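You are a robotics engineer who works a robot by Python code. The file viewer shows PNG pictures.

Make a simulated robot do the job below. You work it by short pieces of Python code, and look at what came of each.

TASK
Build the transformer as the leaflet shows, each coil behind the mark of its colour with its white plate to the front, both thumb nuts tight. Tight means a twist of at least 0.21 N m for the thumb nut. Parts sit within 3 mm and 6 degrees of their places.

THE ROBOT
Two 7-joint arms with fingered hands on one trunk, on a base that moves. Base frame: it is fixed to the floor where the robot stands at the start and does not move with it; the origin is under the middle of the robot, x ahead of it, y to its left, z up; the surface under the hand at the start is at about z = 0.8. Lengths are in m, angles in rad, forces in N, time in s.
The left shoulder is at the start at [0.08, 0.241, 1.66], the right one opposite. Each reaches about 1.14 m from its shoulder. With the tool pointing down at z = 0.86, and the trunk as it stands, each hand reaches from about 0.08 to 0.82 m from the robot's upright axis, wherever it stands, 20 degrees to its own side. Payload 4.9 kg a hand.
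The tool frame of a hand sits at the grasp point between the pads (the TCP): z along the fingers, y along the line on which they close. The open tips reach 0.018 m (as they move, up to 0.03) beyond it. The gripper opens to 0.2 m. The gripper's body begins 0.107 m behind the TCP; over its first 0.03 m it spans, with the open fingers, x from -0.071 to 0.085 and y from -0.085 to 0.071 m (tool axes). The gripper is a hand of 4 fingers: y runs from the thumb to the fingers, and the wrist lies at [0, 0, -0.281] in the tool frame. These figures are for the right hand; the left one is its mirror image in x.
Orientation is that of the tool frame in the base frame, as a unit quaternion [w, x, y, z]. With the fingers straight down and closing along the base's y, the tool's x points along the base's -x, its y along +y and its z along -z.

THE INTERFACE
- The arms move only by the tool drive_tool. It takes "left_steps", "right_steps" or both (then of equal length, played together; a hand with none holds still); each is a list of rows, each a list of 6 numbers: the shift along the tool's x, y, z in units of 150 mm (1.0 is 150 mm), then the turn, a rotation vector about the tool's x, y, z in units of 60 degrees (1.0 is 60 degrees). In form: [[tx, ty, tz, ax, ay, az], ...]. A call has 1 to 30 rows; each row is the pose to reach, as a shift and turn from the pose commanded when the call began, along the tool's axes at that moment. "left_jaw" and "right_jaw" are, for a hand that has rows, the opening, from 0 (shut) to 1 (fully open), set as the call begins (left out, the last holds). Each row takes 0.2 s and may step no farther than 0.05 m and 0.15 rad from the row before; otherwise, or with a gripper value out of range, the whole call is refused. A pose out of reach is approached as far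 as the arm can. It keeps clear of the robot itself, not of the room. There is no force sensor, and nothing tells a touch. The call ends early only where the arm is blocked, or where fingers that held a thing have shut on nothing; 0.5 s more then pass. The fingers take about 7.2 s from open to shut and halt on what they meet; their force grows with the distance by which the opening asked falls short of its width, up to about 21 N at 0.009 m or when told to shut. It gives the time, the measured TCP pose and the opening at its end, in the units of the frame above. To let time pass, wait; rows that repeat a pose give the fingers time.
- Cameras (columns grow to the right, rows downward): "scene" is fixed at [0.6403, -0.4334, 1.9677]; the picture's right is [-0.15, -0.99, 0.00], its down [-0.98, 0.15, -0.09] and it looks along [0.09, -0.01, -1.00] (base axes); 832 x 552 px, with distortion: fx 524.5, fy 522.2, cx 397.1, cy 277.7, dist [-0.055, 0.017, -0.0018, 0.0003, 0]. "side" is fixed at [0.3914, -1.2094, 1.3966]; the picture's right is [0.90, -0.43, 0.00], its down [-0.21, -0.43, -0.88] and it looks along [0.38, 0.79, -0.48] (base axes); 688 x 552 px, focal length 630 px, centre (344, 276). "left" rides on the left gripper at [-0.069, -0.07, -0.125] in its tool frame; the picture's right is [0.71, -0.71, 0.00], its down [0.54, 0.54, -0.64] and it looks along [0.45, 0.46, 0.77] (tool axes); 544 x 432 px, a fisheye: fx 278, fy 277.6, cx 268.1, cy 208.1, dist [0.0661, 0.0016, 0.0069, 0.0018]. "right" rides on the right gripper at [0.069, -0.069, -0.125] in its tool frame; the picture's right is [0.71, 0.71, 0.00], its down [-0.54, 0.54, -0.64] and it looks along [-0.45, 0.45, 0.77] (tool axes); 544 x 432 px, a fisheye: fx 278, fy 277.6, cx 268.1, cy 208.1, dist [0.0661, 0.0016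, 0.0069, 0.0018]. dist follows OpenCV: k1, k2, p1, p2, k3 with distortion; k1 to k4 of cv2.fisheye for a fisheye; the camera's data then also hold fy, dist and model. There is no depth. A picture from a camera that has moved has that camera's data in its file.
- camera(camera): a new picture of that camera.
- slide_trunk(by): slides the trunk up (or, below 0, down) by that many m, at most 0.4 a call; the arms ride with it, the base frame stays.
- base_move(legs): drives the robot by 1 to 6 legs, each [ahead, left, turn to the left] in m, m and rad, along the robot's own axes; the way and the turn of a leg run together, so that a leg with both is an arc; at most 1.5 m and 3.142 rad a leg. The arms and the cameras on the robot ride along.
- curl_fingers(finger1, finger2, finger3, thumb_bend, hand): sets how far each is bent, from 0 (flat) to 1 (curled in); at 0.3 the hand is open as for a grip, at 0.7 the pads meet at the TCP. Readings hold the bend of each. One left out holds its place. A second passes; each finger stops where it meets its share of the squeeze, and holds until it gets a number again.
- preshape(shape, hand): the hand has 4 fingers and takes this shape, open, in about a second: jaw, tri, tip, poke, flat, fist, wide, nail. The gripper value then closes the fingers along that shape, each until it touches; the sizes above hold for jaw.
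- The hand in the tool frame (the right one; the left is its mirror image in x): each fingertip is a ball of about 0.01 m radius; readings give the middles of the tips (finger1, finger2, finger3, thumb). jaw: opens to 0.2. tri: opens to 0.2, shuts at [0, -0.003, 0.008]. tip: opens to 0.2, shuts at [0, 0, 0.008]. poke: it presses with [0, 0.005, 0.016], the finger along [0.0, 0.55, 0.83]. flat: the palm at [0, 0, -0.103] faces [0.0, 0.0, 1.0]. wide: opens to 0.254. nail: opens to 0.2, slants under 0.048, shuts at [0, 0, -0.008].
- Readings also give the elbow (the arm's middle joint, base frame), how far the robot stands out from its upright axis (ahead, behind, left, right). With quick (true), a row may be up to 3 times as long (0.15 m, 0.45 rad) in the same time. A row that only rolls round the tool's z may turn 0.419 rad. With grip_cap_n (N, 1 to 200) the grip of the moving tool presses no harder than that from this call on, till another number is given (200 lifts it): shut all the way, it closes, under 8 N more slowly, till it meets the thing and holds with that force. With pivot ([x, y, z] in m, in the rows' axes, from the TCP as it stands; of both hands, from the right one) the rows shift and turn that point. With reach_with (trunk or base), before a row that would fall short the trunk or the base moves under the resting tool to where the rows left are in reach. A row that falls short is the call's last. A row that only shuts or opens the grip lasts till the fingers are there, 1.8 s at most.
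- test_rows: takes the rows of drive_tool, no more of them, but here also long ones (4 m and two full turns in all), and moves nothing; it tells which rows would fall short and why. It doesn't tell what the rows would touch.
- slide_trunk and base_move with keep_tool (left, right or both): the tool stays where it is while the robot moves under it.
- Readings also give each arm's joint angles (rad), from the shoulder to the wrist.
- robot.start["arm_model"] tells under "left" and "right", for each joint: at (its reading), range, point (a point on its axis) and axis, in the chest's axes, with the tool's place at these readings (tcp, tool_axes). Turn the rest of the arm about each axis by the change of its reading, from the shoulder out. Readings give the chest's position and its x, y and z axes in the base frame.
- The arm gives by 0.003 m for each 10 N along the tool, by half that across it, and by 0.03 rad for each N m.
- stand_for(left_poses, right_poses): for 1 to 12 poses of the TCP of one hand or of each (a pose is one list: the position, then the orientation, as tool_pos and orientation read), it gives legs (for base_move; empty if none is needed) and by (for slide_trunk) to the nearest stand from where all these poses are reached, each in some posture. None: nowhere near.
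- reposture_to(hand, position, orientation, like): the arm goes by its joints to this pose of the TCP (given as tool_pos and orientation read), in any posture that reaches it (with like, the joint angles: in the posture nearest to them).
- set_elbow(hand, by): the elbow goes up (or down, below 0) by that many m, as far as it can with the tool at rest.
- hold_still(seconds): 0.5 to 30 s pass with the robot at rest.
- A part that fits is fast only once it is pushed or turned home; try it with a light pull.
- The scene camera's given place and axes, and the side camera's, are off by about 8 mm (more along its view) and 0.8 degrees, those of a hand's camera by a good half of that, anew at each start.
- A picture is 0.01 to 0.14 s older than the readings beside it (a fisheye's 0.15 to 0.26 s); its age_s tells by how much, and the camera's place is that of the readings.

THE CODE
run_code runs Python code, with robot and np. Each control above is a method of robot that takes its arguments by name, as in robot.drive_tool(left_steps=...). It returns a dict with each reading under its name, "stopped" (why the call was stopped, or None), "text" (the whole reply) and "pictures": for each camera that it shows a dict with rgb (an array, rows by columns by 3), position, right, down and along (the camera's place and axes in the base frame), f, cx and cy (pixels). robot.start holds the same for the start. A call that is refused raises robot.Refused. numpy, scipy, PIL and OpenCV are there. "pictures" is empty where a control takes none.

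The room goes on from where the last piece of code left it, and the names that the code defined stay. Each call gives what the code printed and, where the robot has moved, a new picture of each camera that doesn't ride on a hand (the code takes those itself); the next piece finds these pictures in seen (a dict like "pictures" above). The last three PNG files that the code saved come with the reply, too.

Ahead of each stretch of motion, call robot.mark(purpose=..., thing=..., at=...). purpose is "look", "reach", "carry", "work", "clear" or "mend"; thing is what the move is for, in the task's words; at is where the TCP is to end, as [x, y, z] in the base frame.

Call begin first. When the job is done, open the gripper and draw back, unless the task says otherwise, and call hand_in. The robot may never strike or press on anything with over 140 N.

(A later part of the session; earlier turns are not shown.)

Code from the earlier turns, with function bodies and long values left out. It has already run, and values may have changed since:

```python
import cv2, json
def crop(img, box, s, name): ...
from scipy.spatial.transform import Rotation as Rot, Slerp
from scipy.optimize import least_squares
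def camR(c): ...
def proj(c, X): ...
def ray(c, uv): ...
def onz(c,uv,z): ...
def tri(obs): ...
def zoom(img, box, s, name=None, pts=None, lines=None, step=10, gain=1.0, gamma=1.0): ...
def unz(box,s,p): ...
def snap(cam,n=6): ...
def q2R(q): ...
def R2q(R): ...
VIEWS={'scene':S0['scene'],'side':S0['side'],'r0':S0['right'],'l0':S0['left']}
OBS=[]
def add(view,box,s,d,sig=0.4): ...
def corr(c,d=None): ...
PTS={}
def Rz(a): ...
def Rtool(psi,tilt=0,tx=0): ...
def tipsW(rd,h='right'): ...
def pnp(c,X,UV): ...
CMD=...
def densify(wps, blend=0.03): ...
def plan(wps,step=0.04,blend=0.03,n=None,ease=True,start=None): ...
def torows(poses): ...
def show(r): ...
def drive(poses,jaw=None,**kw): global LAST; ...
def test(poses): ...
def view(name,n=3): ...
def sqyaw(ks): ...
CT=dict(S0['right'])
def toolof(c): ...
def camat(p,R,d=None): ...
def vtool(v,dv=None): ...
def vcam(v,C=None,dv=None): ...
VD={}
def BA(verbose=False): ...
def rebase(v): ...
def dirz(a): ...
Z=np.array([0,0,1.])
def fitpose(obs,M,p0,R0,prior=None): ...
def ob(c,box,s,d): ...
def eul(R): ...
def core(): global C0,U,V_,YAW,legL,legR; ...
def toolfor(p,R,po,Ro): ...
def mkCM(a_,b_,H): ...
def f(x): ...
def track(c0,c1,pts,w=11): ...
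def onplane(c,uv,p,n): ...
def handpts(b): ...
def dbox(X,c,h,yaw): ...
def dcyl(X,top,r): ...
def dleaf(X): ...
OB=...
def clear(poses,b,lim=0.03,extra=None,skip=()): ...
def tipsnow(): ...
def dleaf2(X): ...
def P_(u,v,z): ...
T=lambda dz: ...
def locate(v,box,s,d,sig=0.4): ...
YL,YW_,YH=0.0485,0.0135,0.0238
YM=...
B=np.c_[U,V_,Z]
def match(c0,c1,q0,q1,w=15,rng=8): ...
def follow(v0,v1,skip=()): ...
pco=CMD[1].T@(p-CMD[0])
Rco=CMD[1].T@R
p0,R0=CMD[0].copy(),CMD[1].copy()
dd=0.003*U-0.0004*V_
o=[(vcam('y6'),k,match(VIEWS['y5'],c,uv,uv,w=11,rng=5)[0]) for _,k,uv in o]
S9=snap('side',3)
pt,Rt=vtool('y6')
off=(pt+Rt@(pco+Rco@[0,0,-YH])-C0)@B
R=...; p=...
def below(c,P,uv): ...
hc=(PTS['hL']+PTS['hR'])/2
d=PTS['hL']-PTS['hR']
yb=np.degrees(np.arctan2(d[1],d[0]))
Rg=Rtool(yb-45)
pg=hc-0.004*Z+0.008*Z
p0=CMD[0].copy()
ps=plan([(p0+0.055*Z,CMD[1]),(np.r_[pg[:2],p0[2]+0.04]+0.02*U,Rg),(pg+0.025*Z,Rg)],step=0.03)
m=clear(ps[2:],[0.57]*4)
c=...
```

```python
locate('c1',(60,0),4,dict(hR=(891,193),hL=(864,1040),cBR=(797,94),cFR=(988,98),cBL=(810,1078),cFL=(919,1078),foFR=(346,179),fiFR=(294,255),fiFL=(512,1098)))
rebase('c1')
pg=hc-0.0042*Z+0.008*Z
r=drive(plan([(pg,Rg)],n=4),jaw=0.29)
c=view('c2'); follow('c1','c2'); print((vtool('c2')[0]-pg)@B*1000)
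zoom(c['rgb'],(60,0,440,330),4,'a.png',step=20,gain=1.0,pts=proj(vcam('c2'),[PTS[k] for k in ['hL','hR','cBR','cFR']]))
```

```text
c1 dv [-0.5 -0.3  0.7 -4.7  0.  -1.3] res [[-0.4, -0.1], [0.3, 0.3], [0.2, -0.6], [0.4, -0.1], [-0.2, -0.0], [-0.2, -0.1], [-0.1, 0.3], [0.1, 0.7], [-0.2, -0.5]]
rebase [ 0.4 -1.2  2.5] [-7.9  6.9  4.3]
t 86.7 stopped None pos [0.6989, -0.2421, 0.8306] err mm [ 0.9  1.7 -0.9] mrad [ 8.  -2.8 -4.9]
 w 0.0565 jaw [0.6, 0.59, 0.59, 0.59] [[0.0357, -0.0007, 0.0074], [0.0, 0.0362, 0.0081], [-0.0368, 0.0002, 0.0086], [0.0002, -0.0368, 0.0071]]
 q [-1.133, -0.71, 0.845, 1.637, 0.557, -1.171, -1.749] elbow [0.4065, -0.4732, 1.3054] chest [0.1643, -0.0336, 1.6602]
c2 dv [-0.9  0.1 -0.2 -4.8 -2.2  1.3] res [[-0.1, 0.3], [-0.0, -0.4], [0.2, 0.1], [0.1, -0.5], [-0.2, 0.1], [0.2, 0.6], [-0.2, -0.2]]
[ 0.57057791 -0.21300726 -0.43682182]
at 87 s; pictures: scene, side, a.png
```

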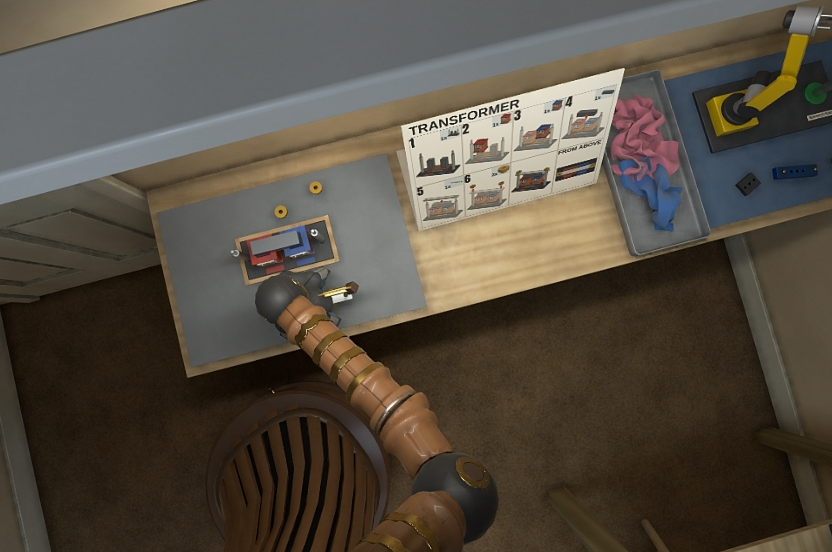

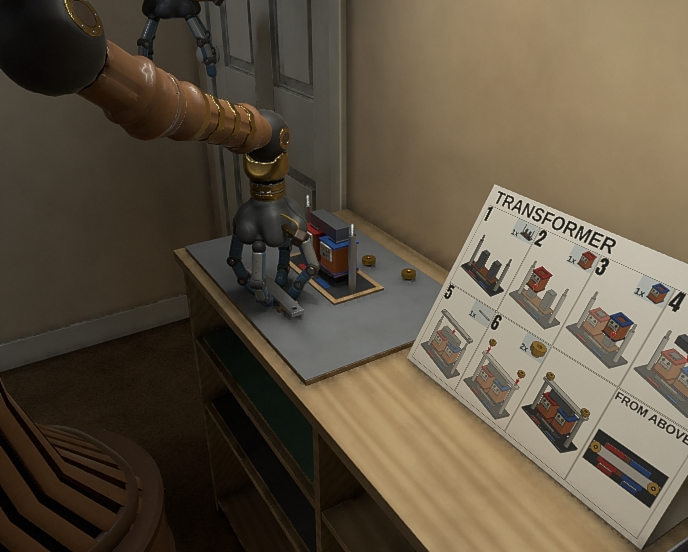

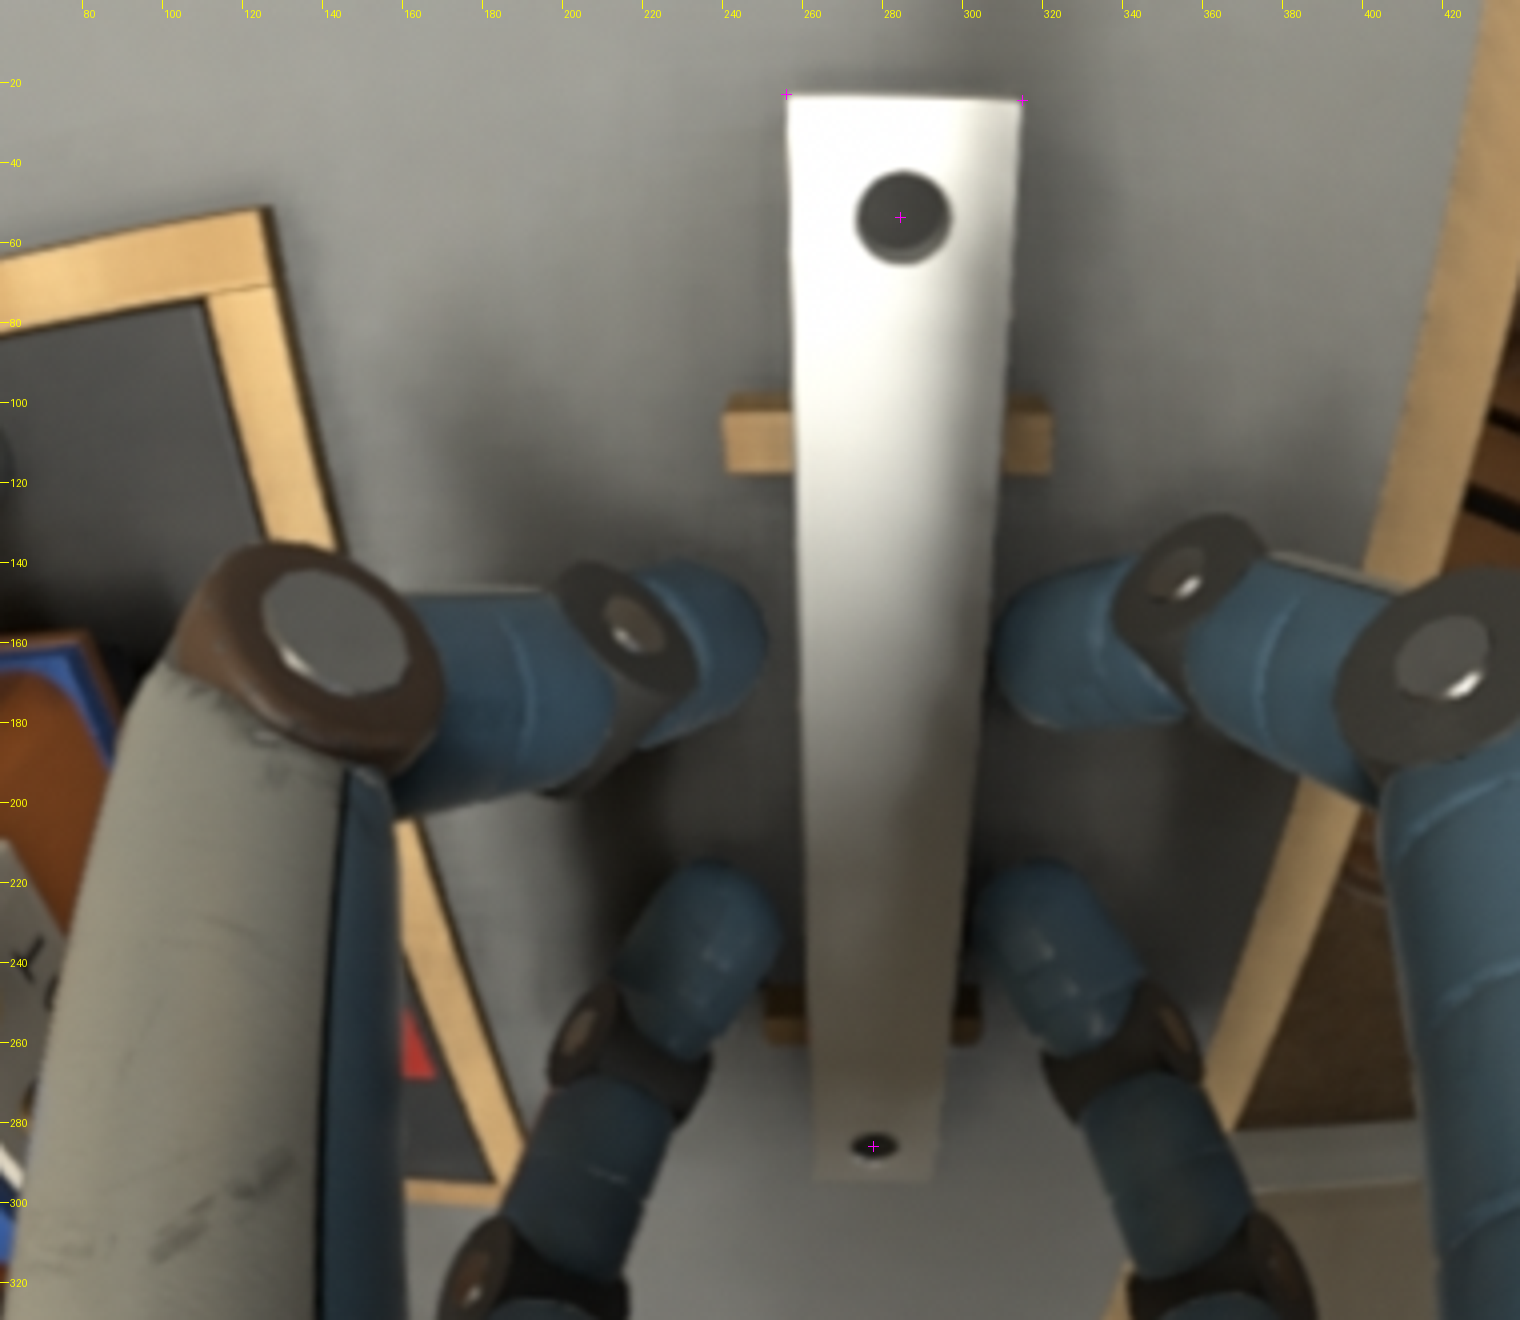

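```python
r=drive([tuple(CMD)],jaw=0.0,grip_cap_n=10)
c=view('c3'); zoom(c['rgb'],(160,0,400,330),4,'a.png',step=20,gain=1.0)
if 0.028<r['right_width']<0.05:
    robot.mark(purpose='carry',thing='clamp bar',at=(C0+0.035*Z).tolist())
    r=drive([(CMD[0]+z*Z,CMD[1]) for z in (0.006,0.016,0.03)])
    c=view('c4'); zoom(c['rgb'],(160,0,400,330),4,'b.png',step=20,gain=1.0)
```

```text
t 88.4 stopped None pos [0.6991, -0.2434, 0.8314] err mm [ 1.1  0.4 -0.1] mrad [ 4.5 -0.1 -6.7]
 w 0.0337 jaw [0.63, 0.64, 0.66, 0.64] [[0.027, 0.0032, 0.0077], [0.0031, 0.0269, 0.0073], [-0.0217, -0.003, 0.007], [-0.0003, -0.0245, 0.0072]]
 q [-1.134, -0.712, 0.846, 1.637, 0.559, -1.173, -1.749] elbow [0.4065, -0.4732, 1.3054] chest [0.1647, -0.0342, 1.6604]
t 89.6 stopped None pos [0.6981, -0.2442, 0.8598] err mm [ 0.1 -0.4 -1.7] mrad [ 9.8 -1.9 -2.2]
 w 0.0333 jaw [0.63, 0.63, 0.65, 0.64] [[0.0268, 0.0023, 0.0076], [0.0029, 0.0266, 0.0077], [-0.0234, -0.0022, 0.007], [-0.0003, -0.0245, 0.0072]]
 q [-1.114, -0.745, 0.845, 1.726, 0.569, -1.223, -1.73] elbow [0.3984, -0.4822, 1.3133] chest [0.1648, -0.0339, 1.6604]
at 90 s; pictures: scene, side, a.png, b.png
```

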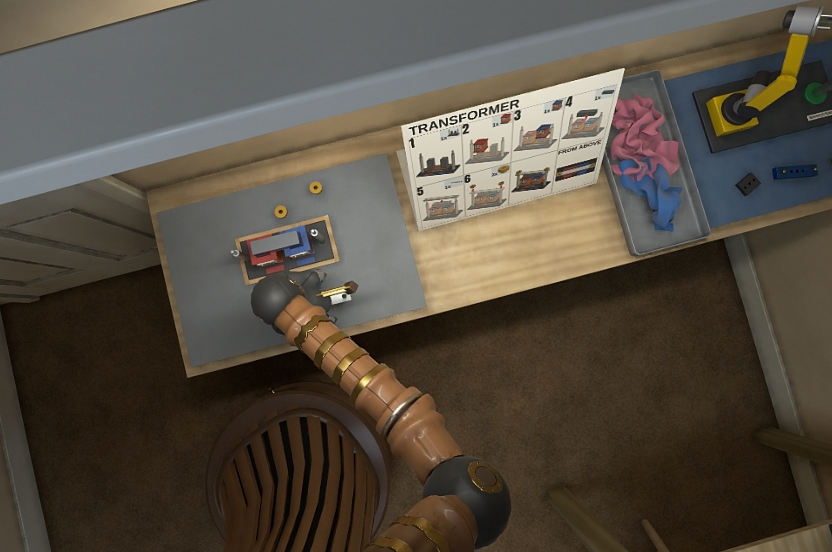

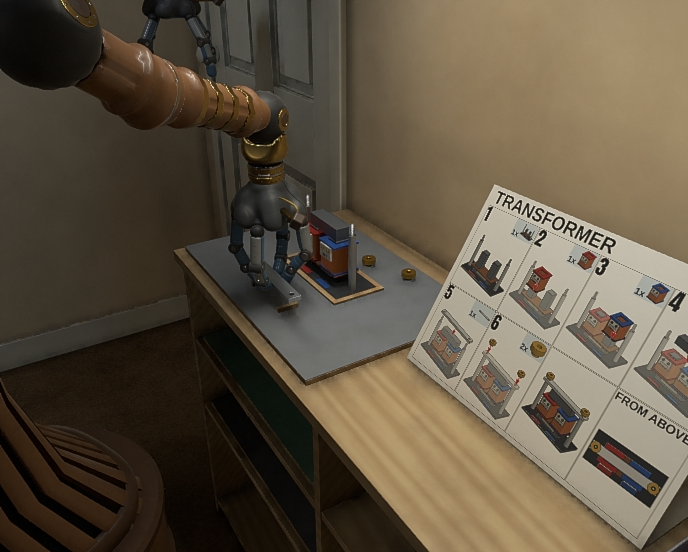

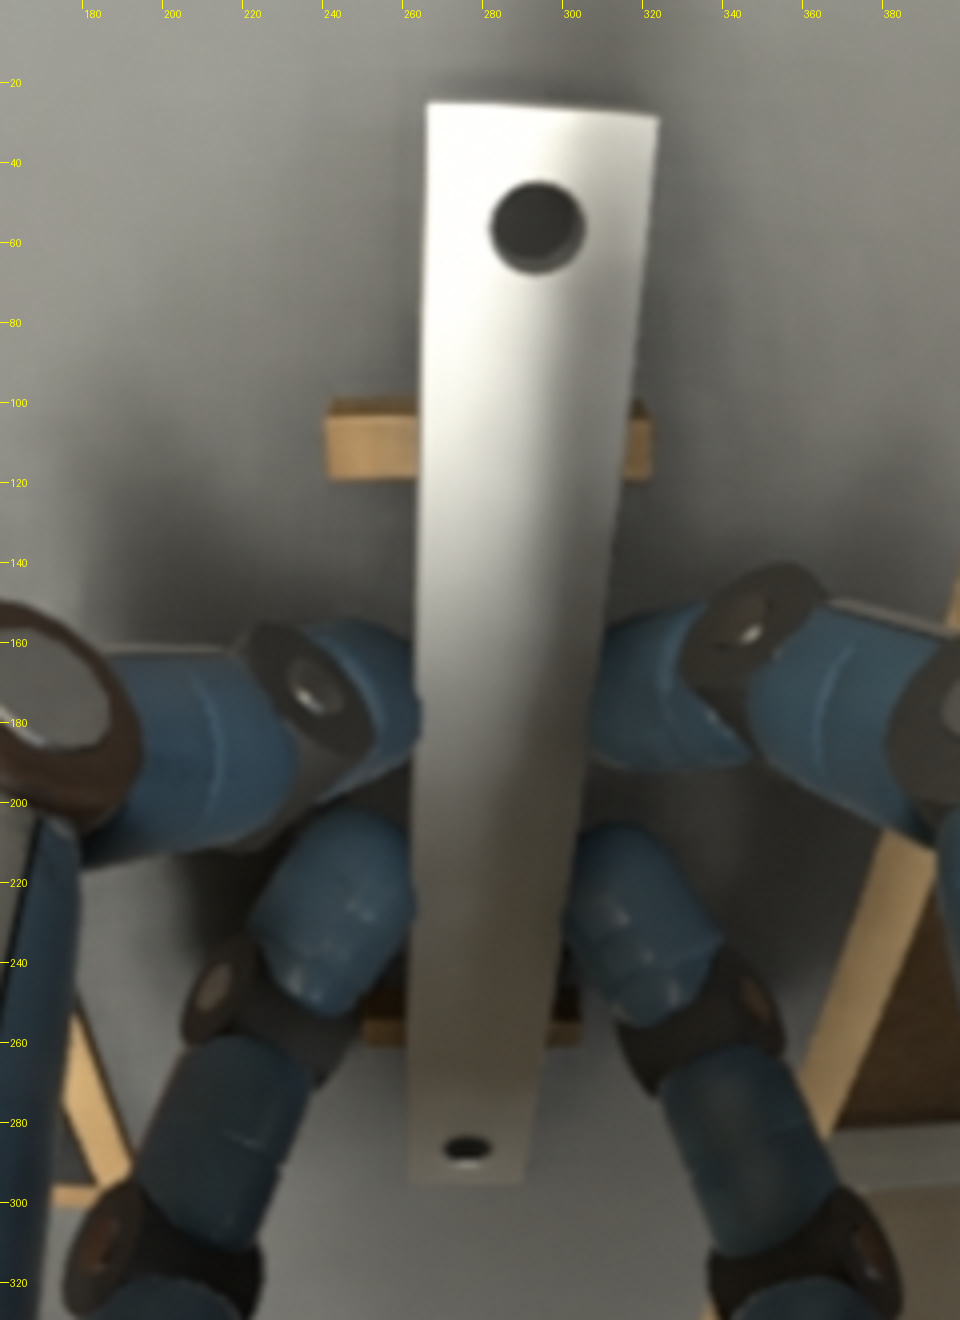

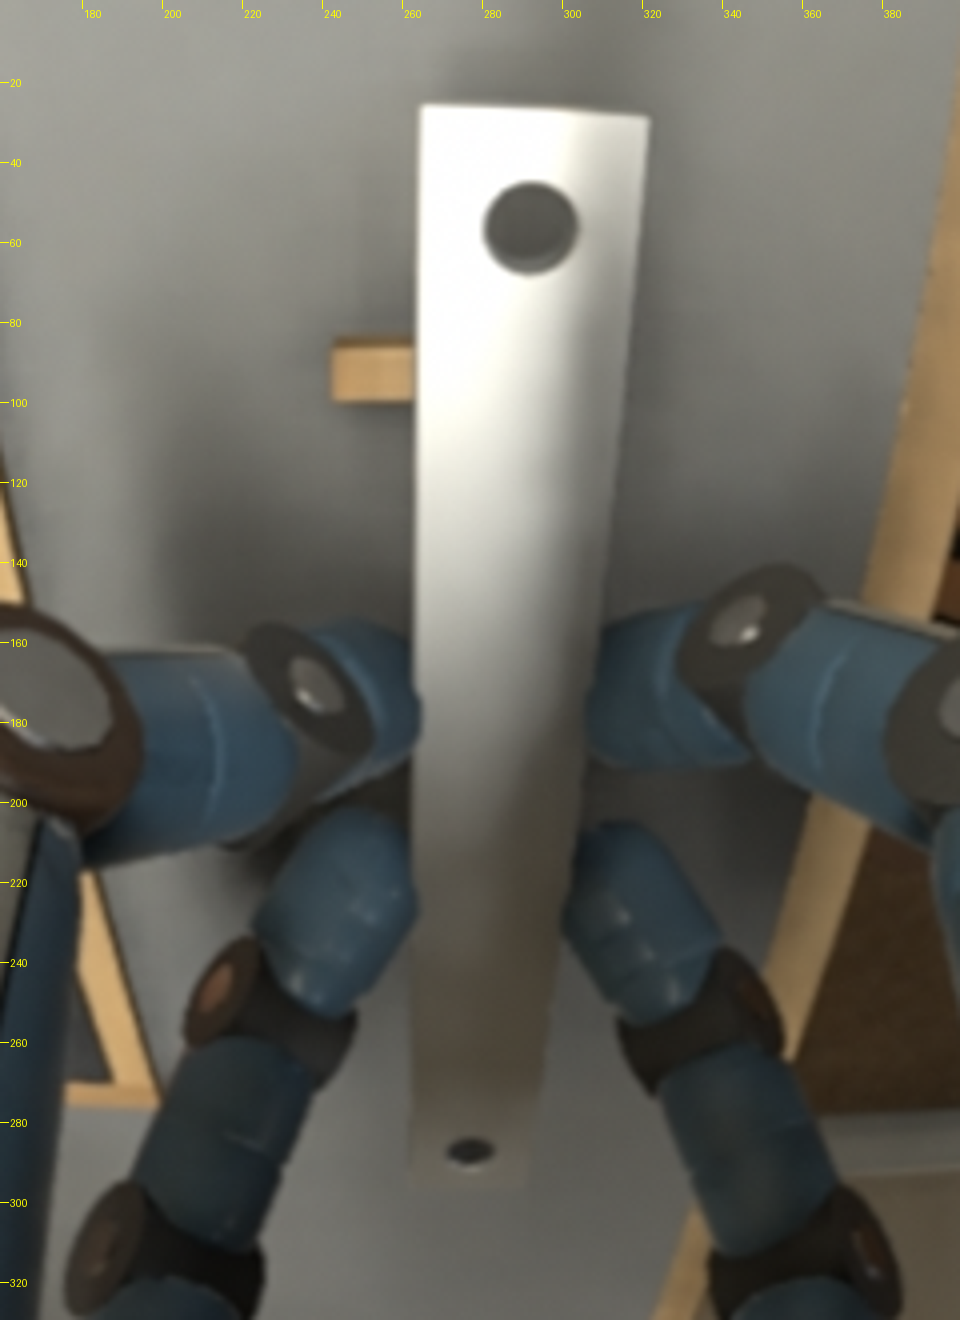

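```python
BL_,BW_,BT,BH=0.0947,0.012,0.008,0.0818
BM=dict(hR=[-BH,0,0],hL=[BH,0,0],cBR=[-BL_,-BW_,0],cFR=[-BL_,BW_,0],cBL=[BL_,-BW_,0],cFL=[BL_,BW_,0],bFR=[-BL_,BW_,-BT],bBR=[-BL_,-BW_,-BT],bFL=[BL_,BW_,-BT])
ct=corr(CT)
pco,Rco=fitpose(ob(ct,(160,0),4,dict(hR=(531,228),hL=(471,1154),cBR=(420,105),cFR=(650,118),cBL=(409,1188),cFL=(527,1191))),BM,np.array([0,0,.004]),CMD[1].T@Rz(yb),prior=np.array([1,1,1,.02,.02,1])); print(pco,eul(CMD[1]@Rco))
load=np.array([pco+Rco@[x_*BL_,y_*BW_,-z_*BT] for x_ in np.linspace(-1,1,41) for y_ in(-1,0,1) for z_ in(0,1)])
SC=(PTS['sL']+PTS['sR'])/2; zt=SC[2]+BT
w=[toolfor(P_(-0.125,-0.015,zt+0.02),Rz(YAW+90),pco,Rco),toolfor(P_(-0.01,0,zt+0.022),Rz(YAW+90),pco,Rco),toolfor(np.r_[SC[:2],zt+0.007],Rz(YAW+90),pco,Rco)]
ps=plan(w,step=0.024,blend=0.06); print(len(ps)); m=clear(ps,[0.64]*4,extra=load,skip=('bar',))
if m>0.005:
    r=drive(ps)
    c=view('c5'); zoom(c['rgb'],(130,0,430,330),4,'a.png',step=20,gain=1.1,gamma=0.85)
    S9=snap('side',3); zoom(S9['rgb'],(285,170,375,290),10,'b.png',gain=1.8)
    T9=snap('scene',3); zoom(T9['rgb'],(215,205,345,295),10,'c.png',gain=1.1)
```

```text
res [[-0.2, 0.2], [-0.0, -0.1], [0.1, 0.1], [0.1, -0.3], [0.0, 0.1], [-0.0, -0.1]] sd [ 0.1  0.1  0.5 10.9 10.2  1.1]
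[0.00022601 0.00268348 0.00434694] [95.3  -1.41  0.62]
12
{'postL': (7.1, 'load', 11), 'postR': (6.9, 'load', 11), 'yoke': (22.8, 'f2', 11)}
t 92.5 stopped None pos [0.8268, -0.2092, 0.9678] err mm [-0.5 -0.3 -0. ] mrad [ 7.1  1.  -0.7]
 w 0.0342 jaw [0.63, 0.63, 0.65, 0.63] [[0.0272, 0.0029, 0.0069], [0.0017, 0.0274, 0.0073], [-0.0234, -0.0022, 0.007], [-0.0003, -0.0245, 0.0072]]
 q [-1.443, -0.754, 1.244, 1.726, 0.688, -1.463, -1.745] elbow [0.4983, -0.4627, 1.3265] chest [0.1659, -0.0337, 1.6595]
at 92 s; pictures: scene, side, a.png, b.png, c.png
```

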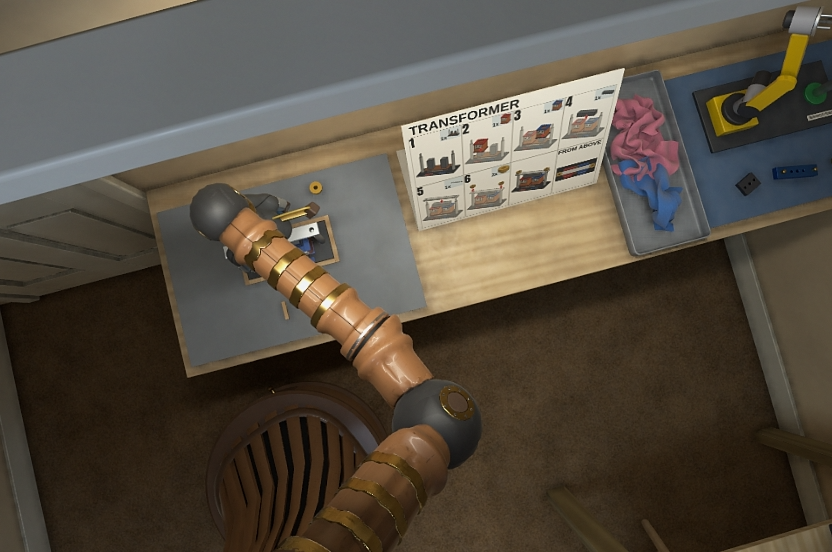

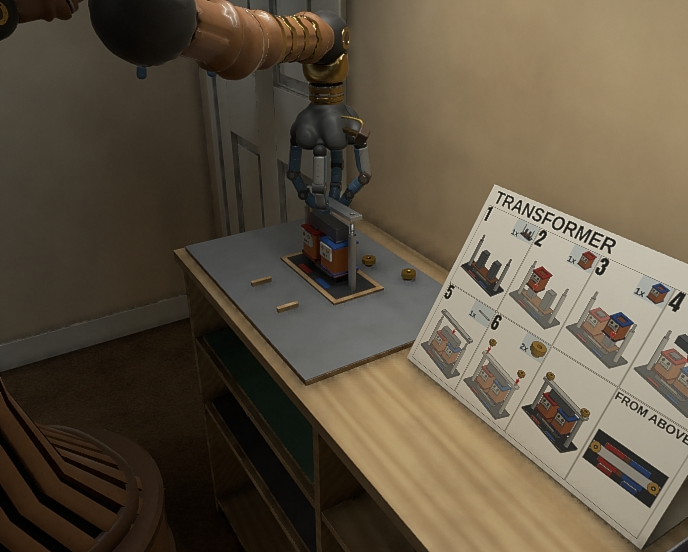

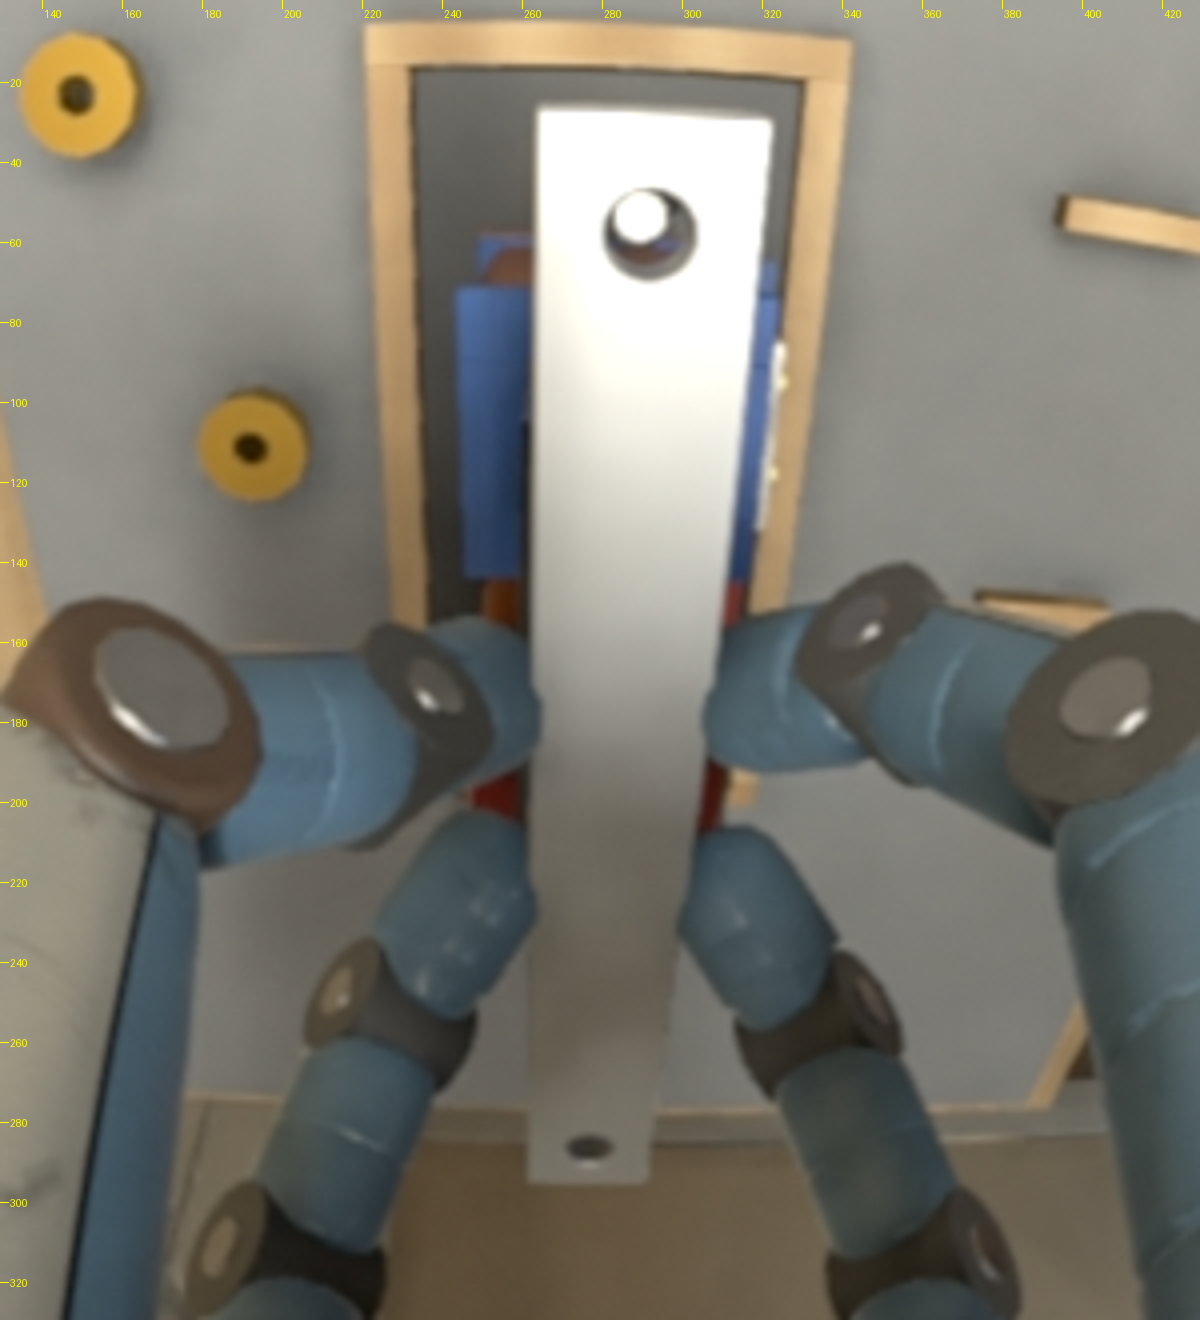

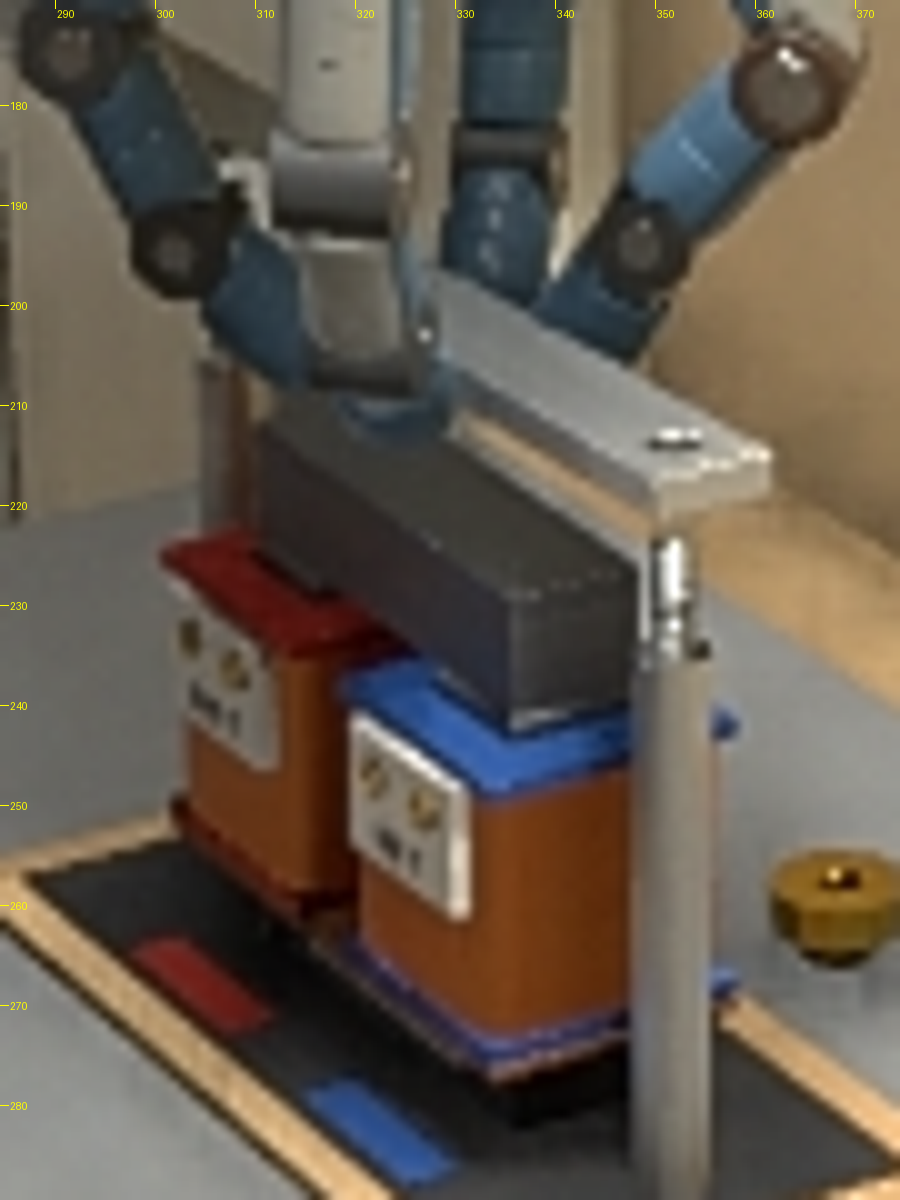

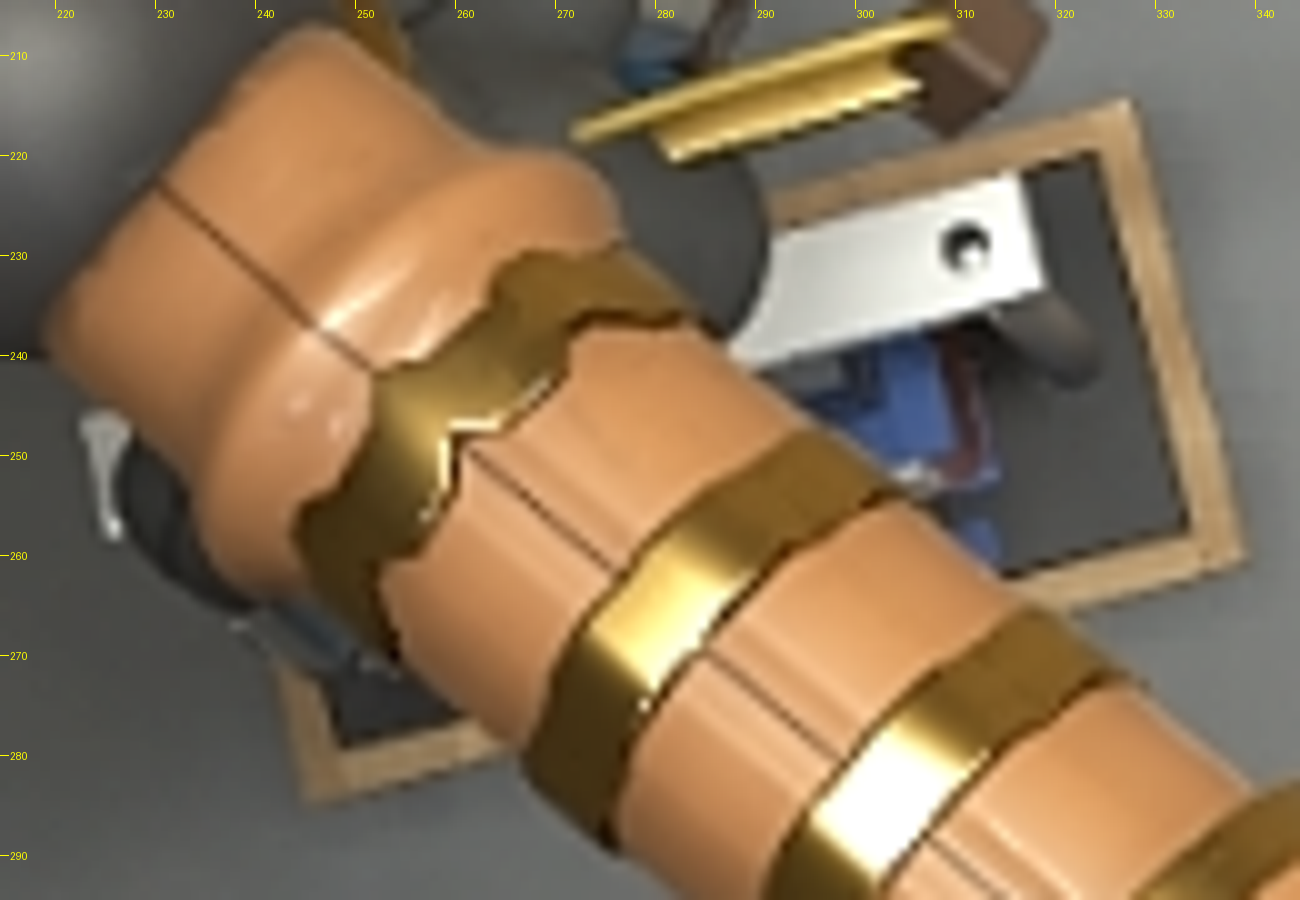

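```python
locate('c5',(130,0),4,dict(foBR=(363,25),foFR=(853,41),fiBR=(409,66),fiFR=(807,78),n2=(77,95),n1=(251,448),foFL=(753,805),matFL=(1029,1106),sR=(640,213)))
oc=dict(hR=(650,234),hL=(590,1150),cBR=(537,108),cFR=(773,121),cBL=(527,1183),cFL=(648,1185))
o=ob(vcam('c5'),(130,0),4,oc); o2=ob(vcam('side'),(285,170),10,dict(hR=(676,438),cFR=(657,481),cBR=(771,455)))+ob(vcam('scene'),(215,205),10,dict(hR=(966,248),cBR=(1020,168),cFR=(1048,287),cBL=(78,418),cFL=(105,542)))
for oo in (o,o+o2):
    p,R=fitpose(oo,BM,SC+0.015*Z,Rz(YAW+90),prior=np.array([1,1,1,.03,.03,1])); print(eul(R),[np.round((p+R@(np.array(BM[h])+[0,0,-BT])-PTS[s_])@B*1000,1) for h,s_ in(('hR','sR'),('hL','sL'))])
```

```text
c5 dv [ 0.5  0.8 -0.7 -2.6 -1.3 -1.1] res [[0.0, -0.4], [0.1, -0.4], [0.3, 0.1], [-0.5, 0.6], [-0.0, -0.4], [0.1, 0.3], [0.1, 0.1], [-0.0, -0.2], [-0.1, 0.1]]
res [[-0.1, 0.1], [0.0, -0.1], [0.1, 0.1], [0.0, -0.3], [0.4, 0.0], [-0.5, 0.1]] sd [ 0.1  0.1  0.5  4.9 16.4  1.1]
[96.5   1.1   0.11] [array([-0.2, -0.1,  8.5]), array([-0.4, -0.1,  5.6])]
res [[-0.1, 0.1], [0.1, -0.1], [-0.1, -0.1], [0.3, -0.5], [0.5, -0.0], [-0.4, 0.1], [-0.3, 0.7], [-0.3, 0.1], [0.0, -0.1], [-0.5, -0.4], [-0.9, 0.0], [-0.8, -0.1], [-0.1, -0.0], [-0.0, -0.7]] sd [ 0.1  0.1  0.2  2.6 14.7  1. ]
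[96.54  1.4   0.18] [array([-0.1, -0.2,  9.5]), array([-0.4, -0.3,  5.7])]
at 92 s; pictures: none, as the robot has not moved
```

```python
rebase('c5'); pco=CMD[1].T@(p-CMD[0]); Rco=CMD[1].T@R
def baroff(v):
    pt,Rt=vtool(v); o_=[(pt+Rt@(pco+Rco@(np.array(BM[h])+[0,0,-BT]))-PTS[s_])@B*1000 for h,s_ in(('hR','sR'),('hL','sL'))]; print(np.round(o_,1).tolist()); return np.array(o_)
p0,R0=CMD[0].copy(),CMD[1].copy()
r=drive([(p0-z*Z,R0) for z in (0.002,0.004)])
c=view('c6'); follow('c5','c6',skip=('sR',)); of=baroff('c6')
if np.abs(of[:,:2]).max()<0.9:
    r=drive([(p0-z*Z,R0) for z in (0.006,0.009,0.012,0.014)])
    c=view('c7'); follow('c6','c7',skip=('sR',)); of=baroff('c7')
zoom(c['rgb'],(130,0,430,330),4,'a.png',step=20,gain=1.1,gamma=0.85,pts=[uv for _,k,uv in o])
S9=snap('side',3); zoom(S9['rgb'],(285,170,375,290),8,'b.png',gain=1.8)
```

```text
rebase [-0.4 -0.2 -0.9] [ 4.9 -0.3 -0.6]
t 93.3 stopped None pos [0.8268, -0.2096, 0.9627] err mm [-0.1 -0.5 -0.2] mrad [ 3.1 -0.5 -0.1]
 w 0.0342 jaw [0.63, 0.63, 0.65, 0.63] [[0.0266, 0.0031, 0.0075], [0.0017, 0.0274, 0.0073], [-0.0234, -0.0022, 0.007], [-0.0003, -0.0245, 0.0072]]
 q [-1.447, -0.75, 1.243, 1.714, 0.684, -1.452, -1.747] elbow [0.5015, -0.4567, 1.3254] chest [0.1658, -0.0335, 1.6595]
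c6 dv [-1.2  0.5  0.7 -0.  -3.  -2.3] res [[0.1, -0.3], [-0.1, -0.6], [0.4, 0.1], [-0.4, 0.2], [0.1, -0.2], [0.0, 0.2], [0.1, 1.1], [-0.3, -0.7]]
[[-0.1, 0.1, 5.8], [-0.1, 0.1, 2.3]]
t 94.4 stopped None pos [0.827, -0.2083, 0.9524] err mm [ 0.1  0.8 -0.5] mrad [ 3.1 -0.5 -0.1]
 w 0.0342 jaw [0.63, 0.63, 0.65, 0.63] [[0.0266, 0.0031, 0.0075], [0.0017, 0.0274, 0.0073], [-0.0234, -0.0022, 0.007], [-0.0003, -0.0245, 0.0072]]
 q [-1.45, -0.744, 1.236, 1.695, 0.677, -1.436, -1.751] elbow [0.5017, -0.4561, 1.3239] chest [0.1659, -0.0335, 1.6595]
c7 dv [ 0.4  0.1  2.4  5.6 -2.2 -6.3] res [[0.0, -0.4], [-0.4, -1.0], [0.5, -0.0], [-0.8, 0.0], [0.4, -0.1], [0.7, -0.6], [-0.3, 3.8], [-0.3, -1.6]]
[[-0.5, -0.6, -2.5], [0.0, -0.6, -5.1]]
at 94 s; pictures: scene, side, a.png, b.png
```

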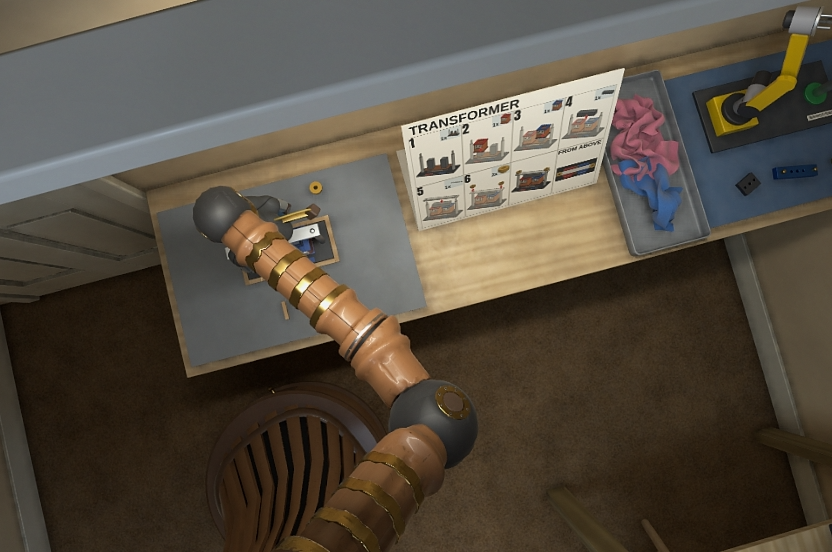

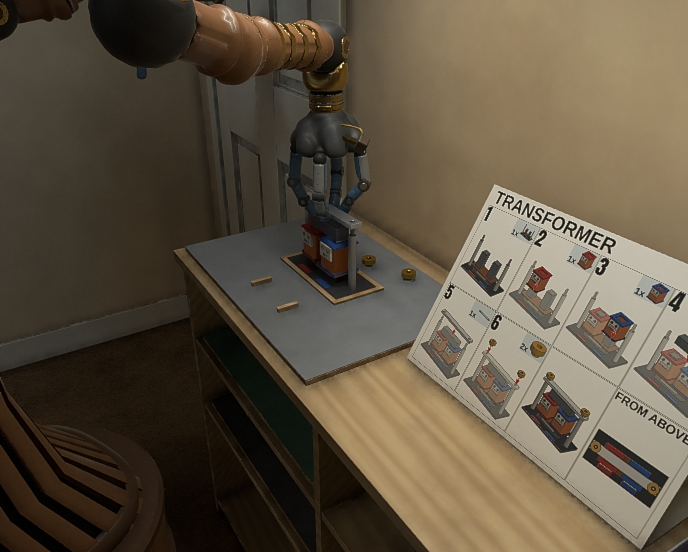

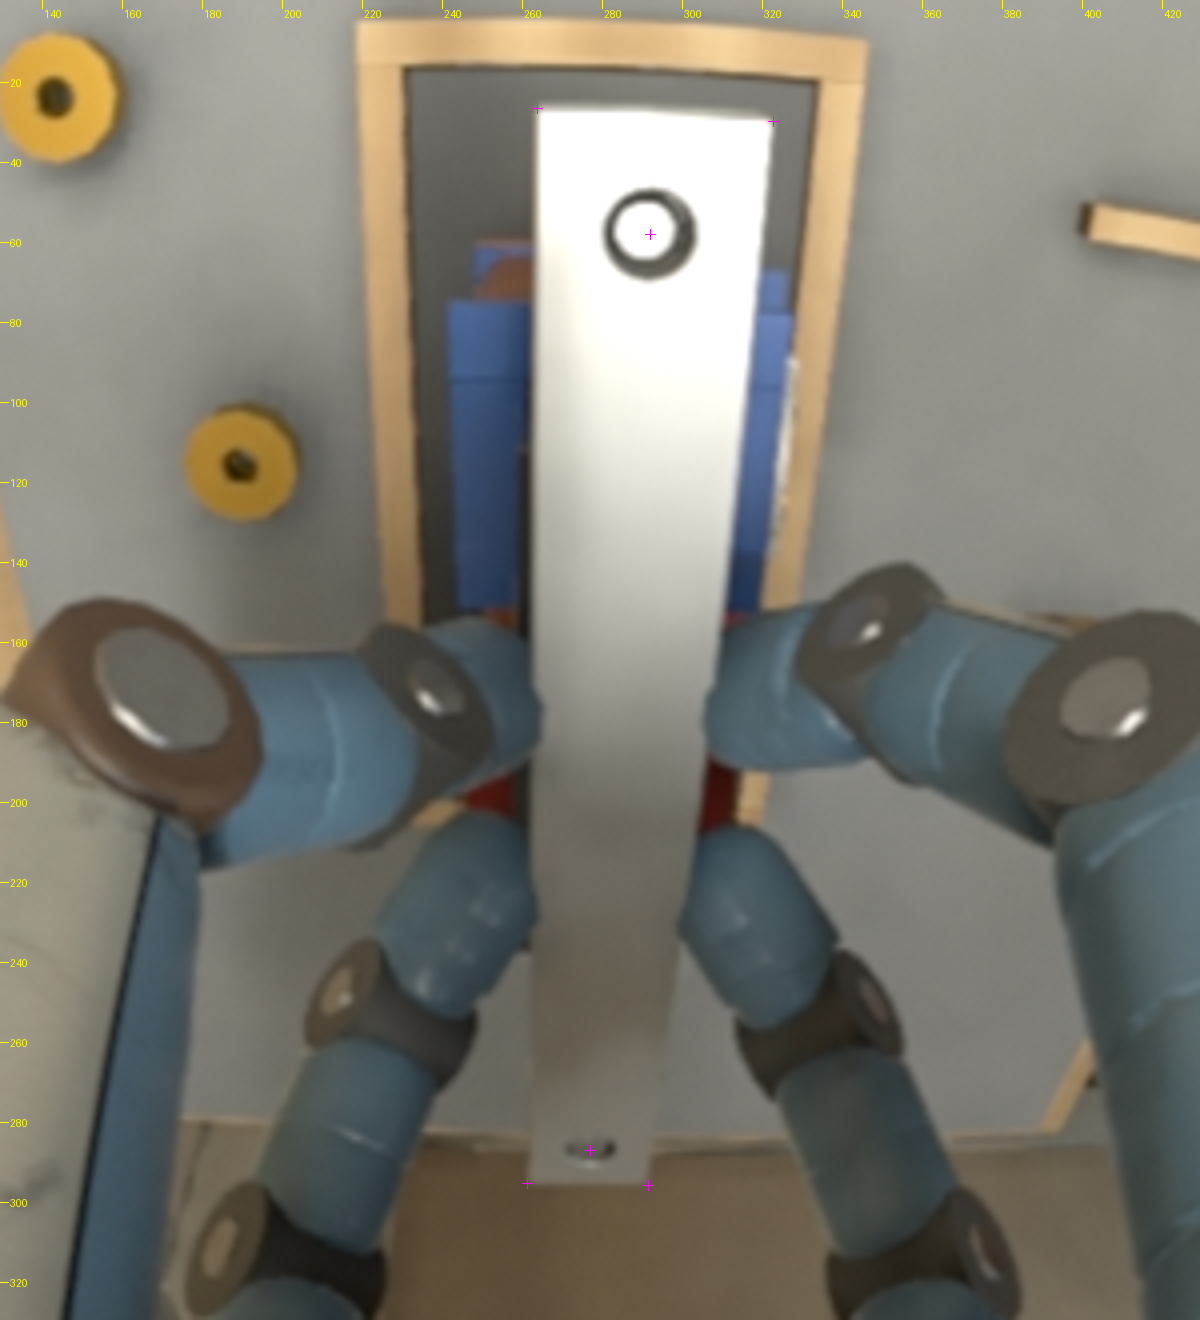

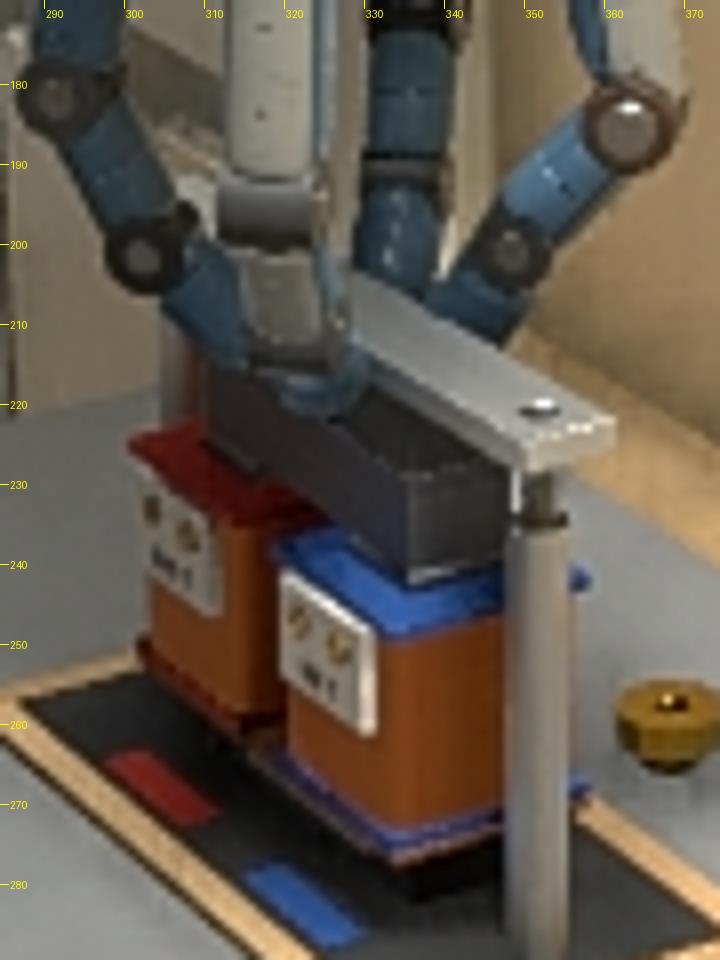

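```python
p0,R0=CMD[0].copy(),CMD[1].copy()
R1=Rot.from_rotvec(U*np.radians(1.0)).as_matrix()@R0
print(eul(R1@Rco))
r=drive(plan([(p0-0.0150*Z,R1)],n=4))
c=view('c8'); zoom(c['rgb'],(130,0,430,330),3,'a.png',step=20,gain=1.1,gamma=0.85,pts=[uv for _,k,uv in o])
robot.mark(purpose='clear',thing='clamp bar',at=(CMD[0]+0.05*Z).tolist())
r=drive([tuple(CMD)],jaw=0.29)
c=view('c9'); zoom(c['rgb'],(130,0,430,330),4,'b.png',step=20,gain=1.1,gamma=0.85,pts=[uv for _,k,uv in o])
S9=snap('side',3); zoom(S9['rgb'],(285,170,430,290),9,'c.png',gain=1.8)
```

```text
[96.54  0.4   0.18]
t 95.4 stopped None pos [0.8286, -0.2073, 0.9439] err mm [1.7 1.8 6. ] mrad [ 7.2 -9.7  0.1]
 w 0.0344 jaw [0.63, 0.63, 0.66, 0.64] [[0.0283, 0.0032, 0.008], [0.0017, 0.0274, 0.0073], [-0.0218, -0.0018, 0.0052], [0.0, -0.0232, 0.0067]]
 q [-1.442, -0.735, 1.232, 1.669, 0.682, -1.398, -1.772] elbow [0.4979, -0.4546, 1.3177] chest [0.1638, -0.0324, 1.6604]
t 96.8 stopped None pos [0.8285, -0.2072, 0.938] err mm [1.6 1.9 0.1] mrad [-0.8 -7.   1.8]
 w 0.0598 jaw [0.58, 0.58, 0.56, 0.58] [[0.0385, -0.0001, 0.008], [0.0001, 0.0388, 0.0086], [-0.0433, 0.0, 0.0087], [-0.0009, -0.0384, 0.008]]
 q [-1.447, -0.731, 1.229, 1.66, 0.677, -1.398, -1.77] elbow [0.4976, -0.4536, 1.3195] chest [0.1659, -0.0327, 1.6609]
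at 97 s; pictures: scene, side, a.png, b.png, c.png
```

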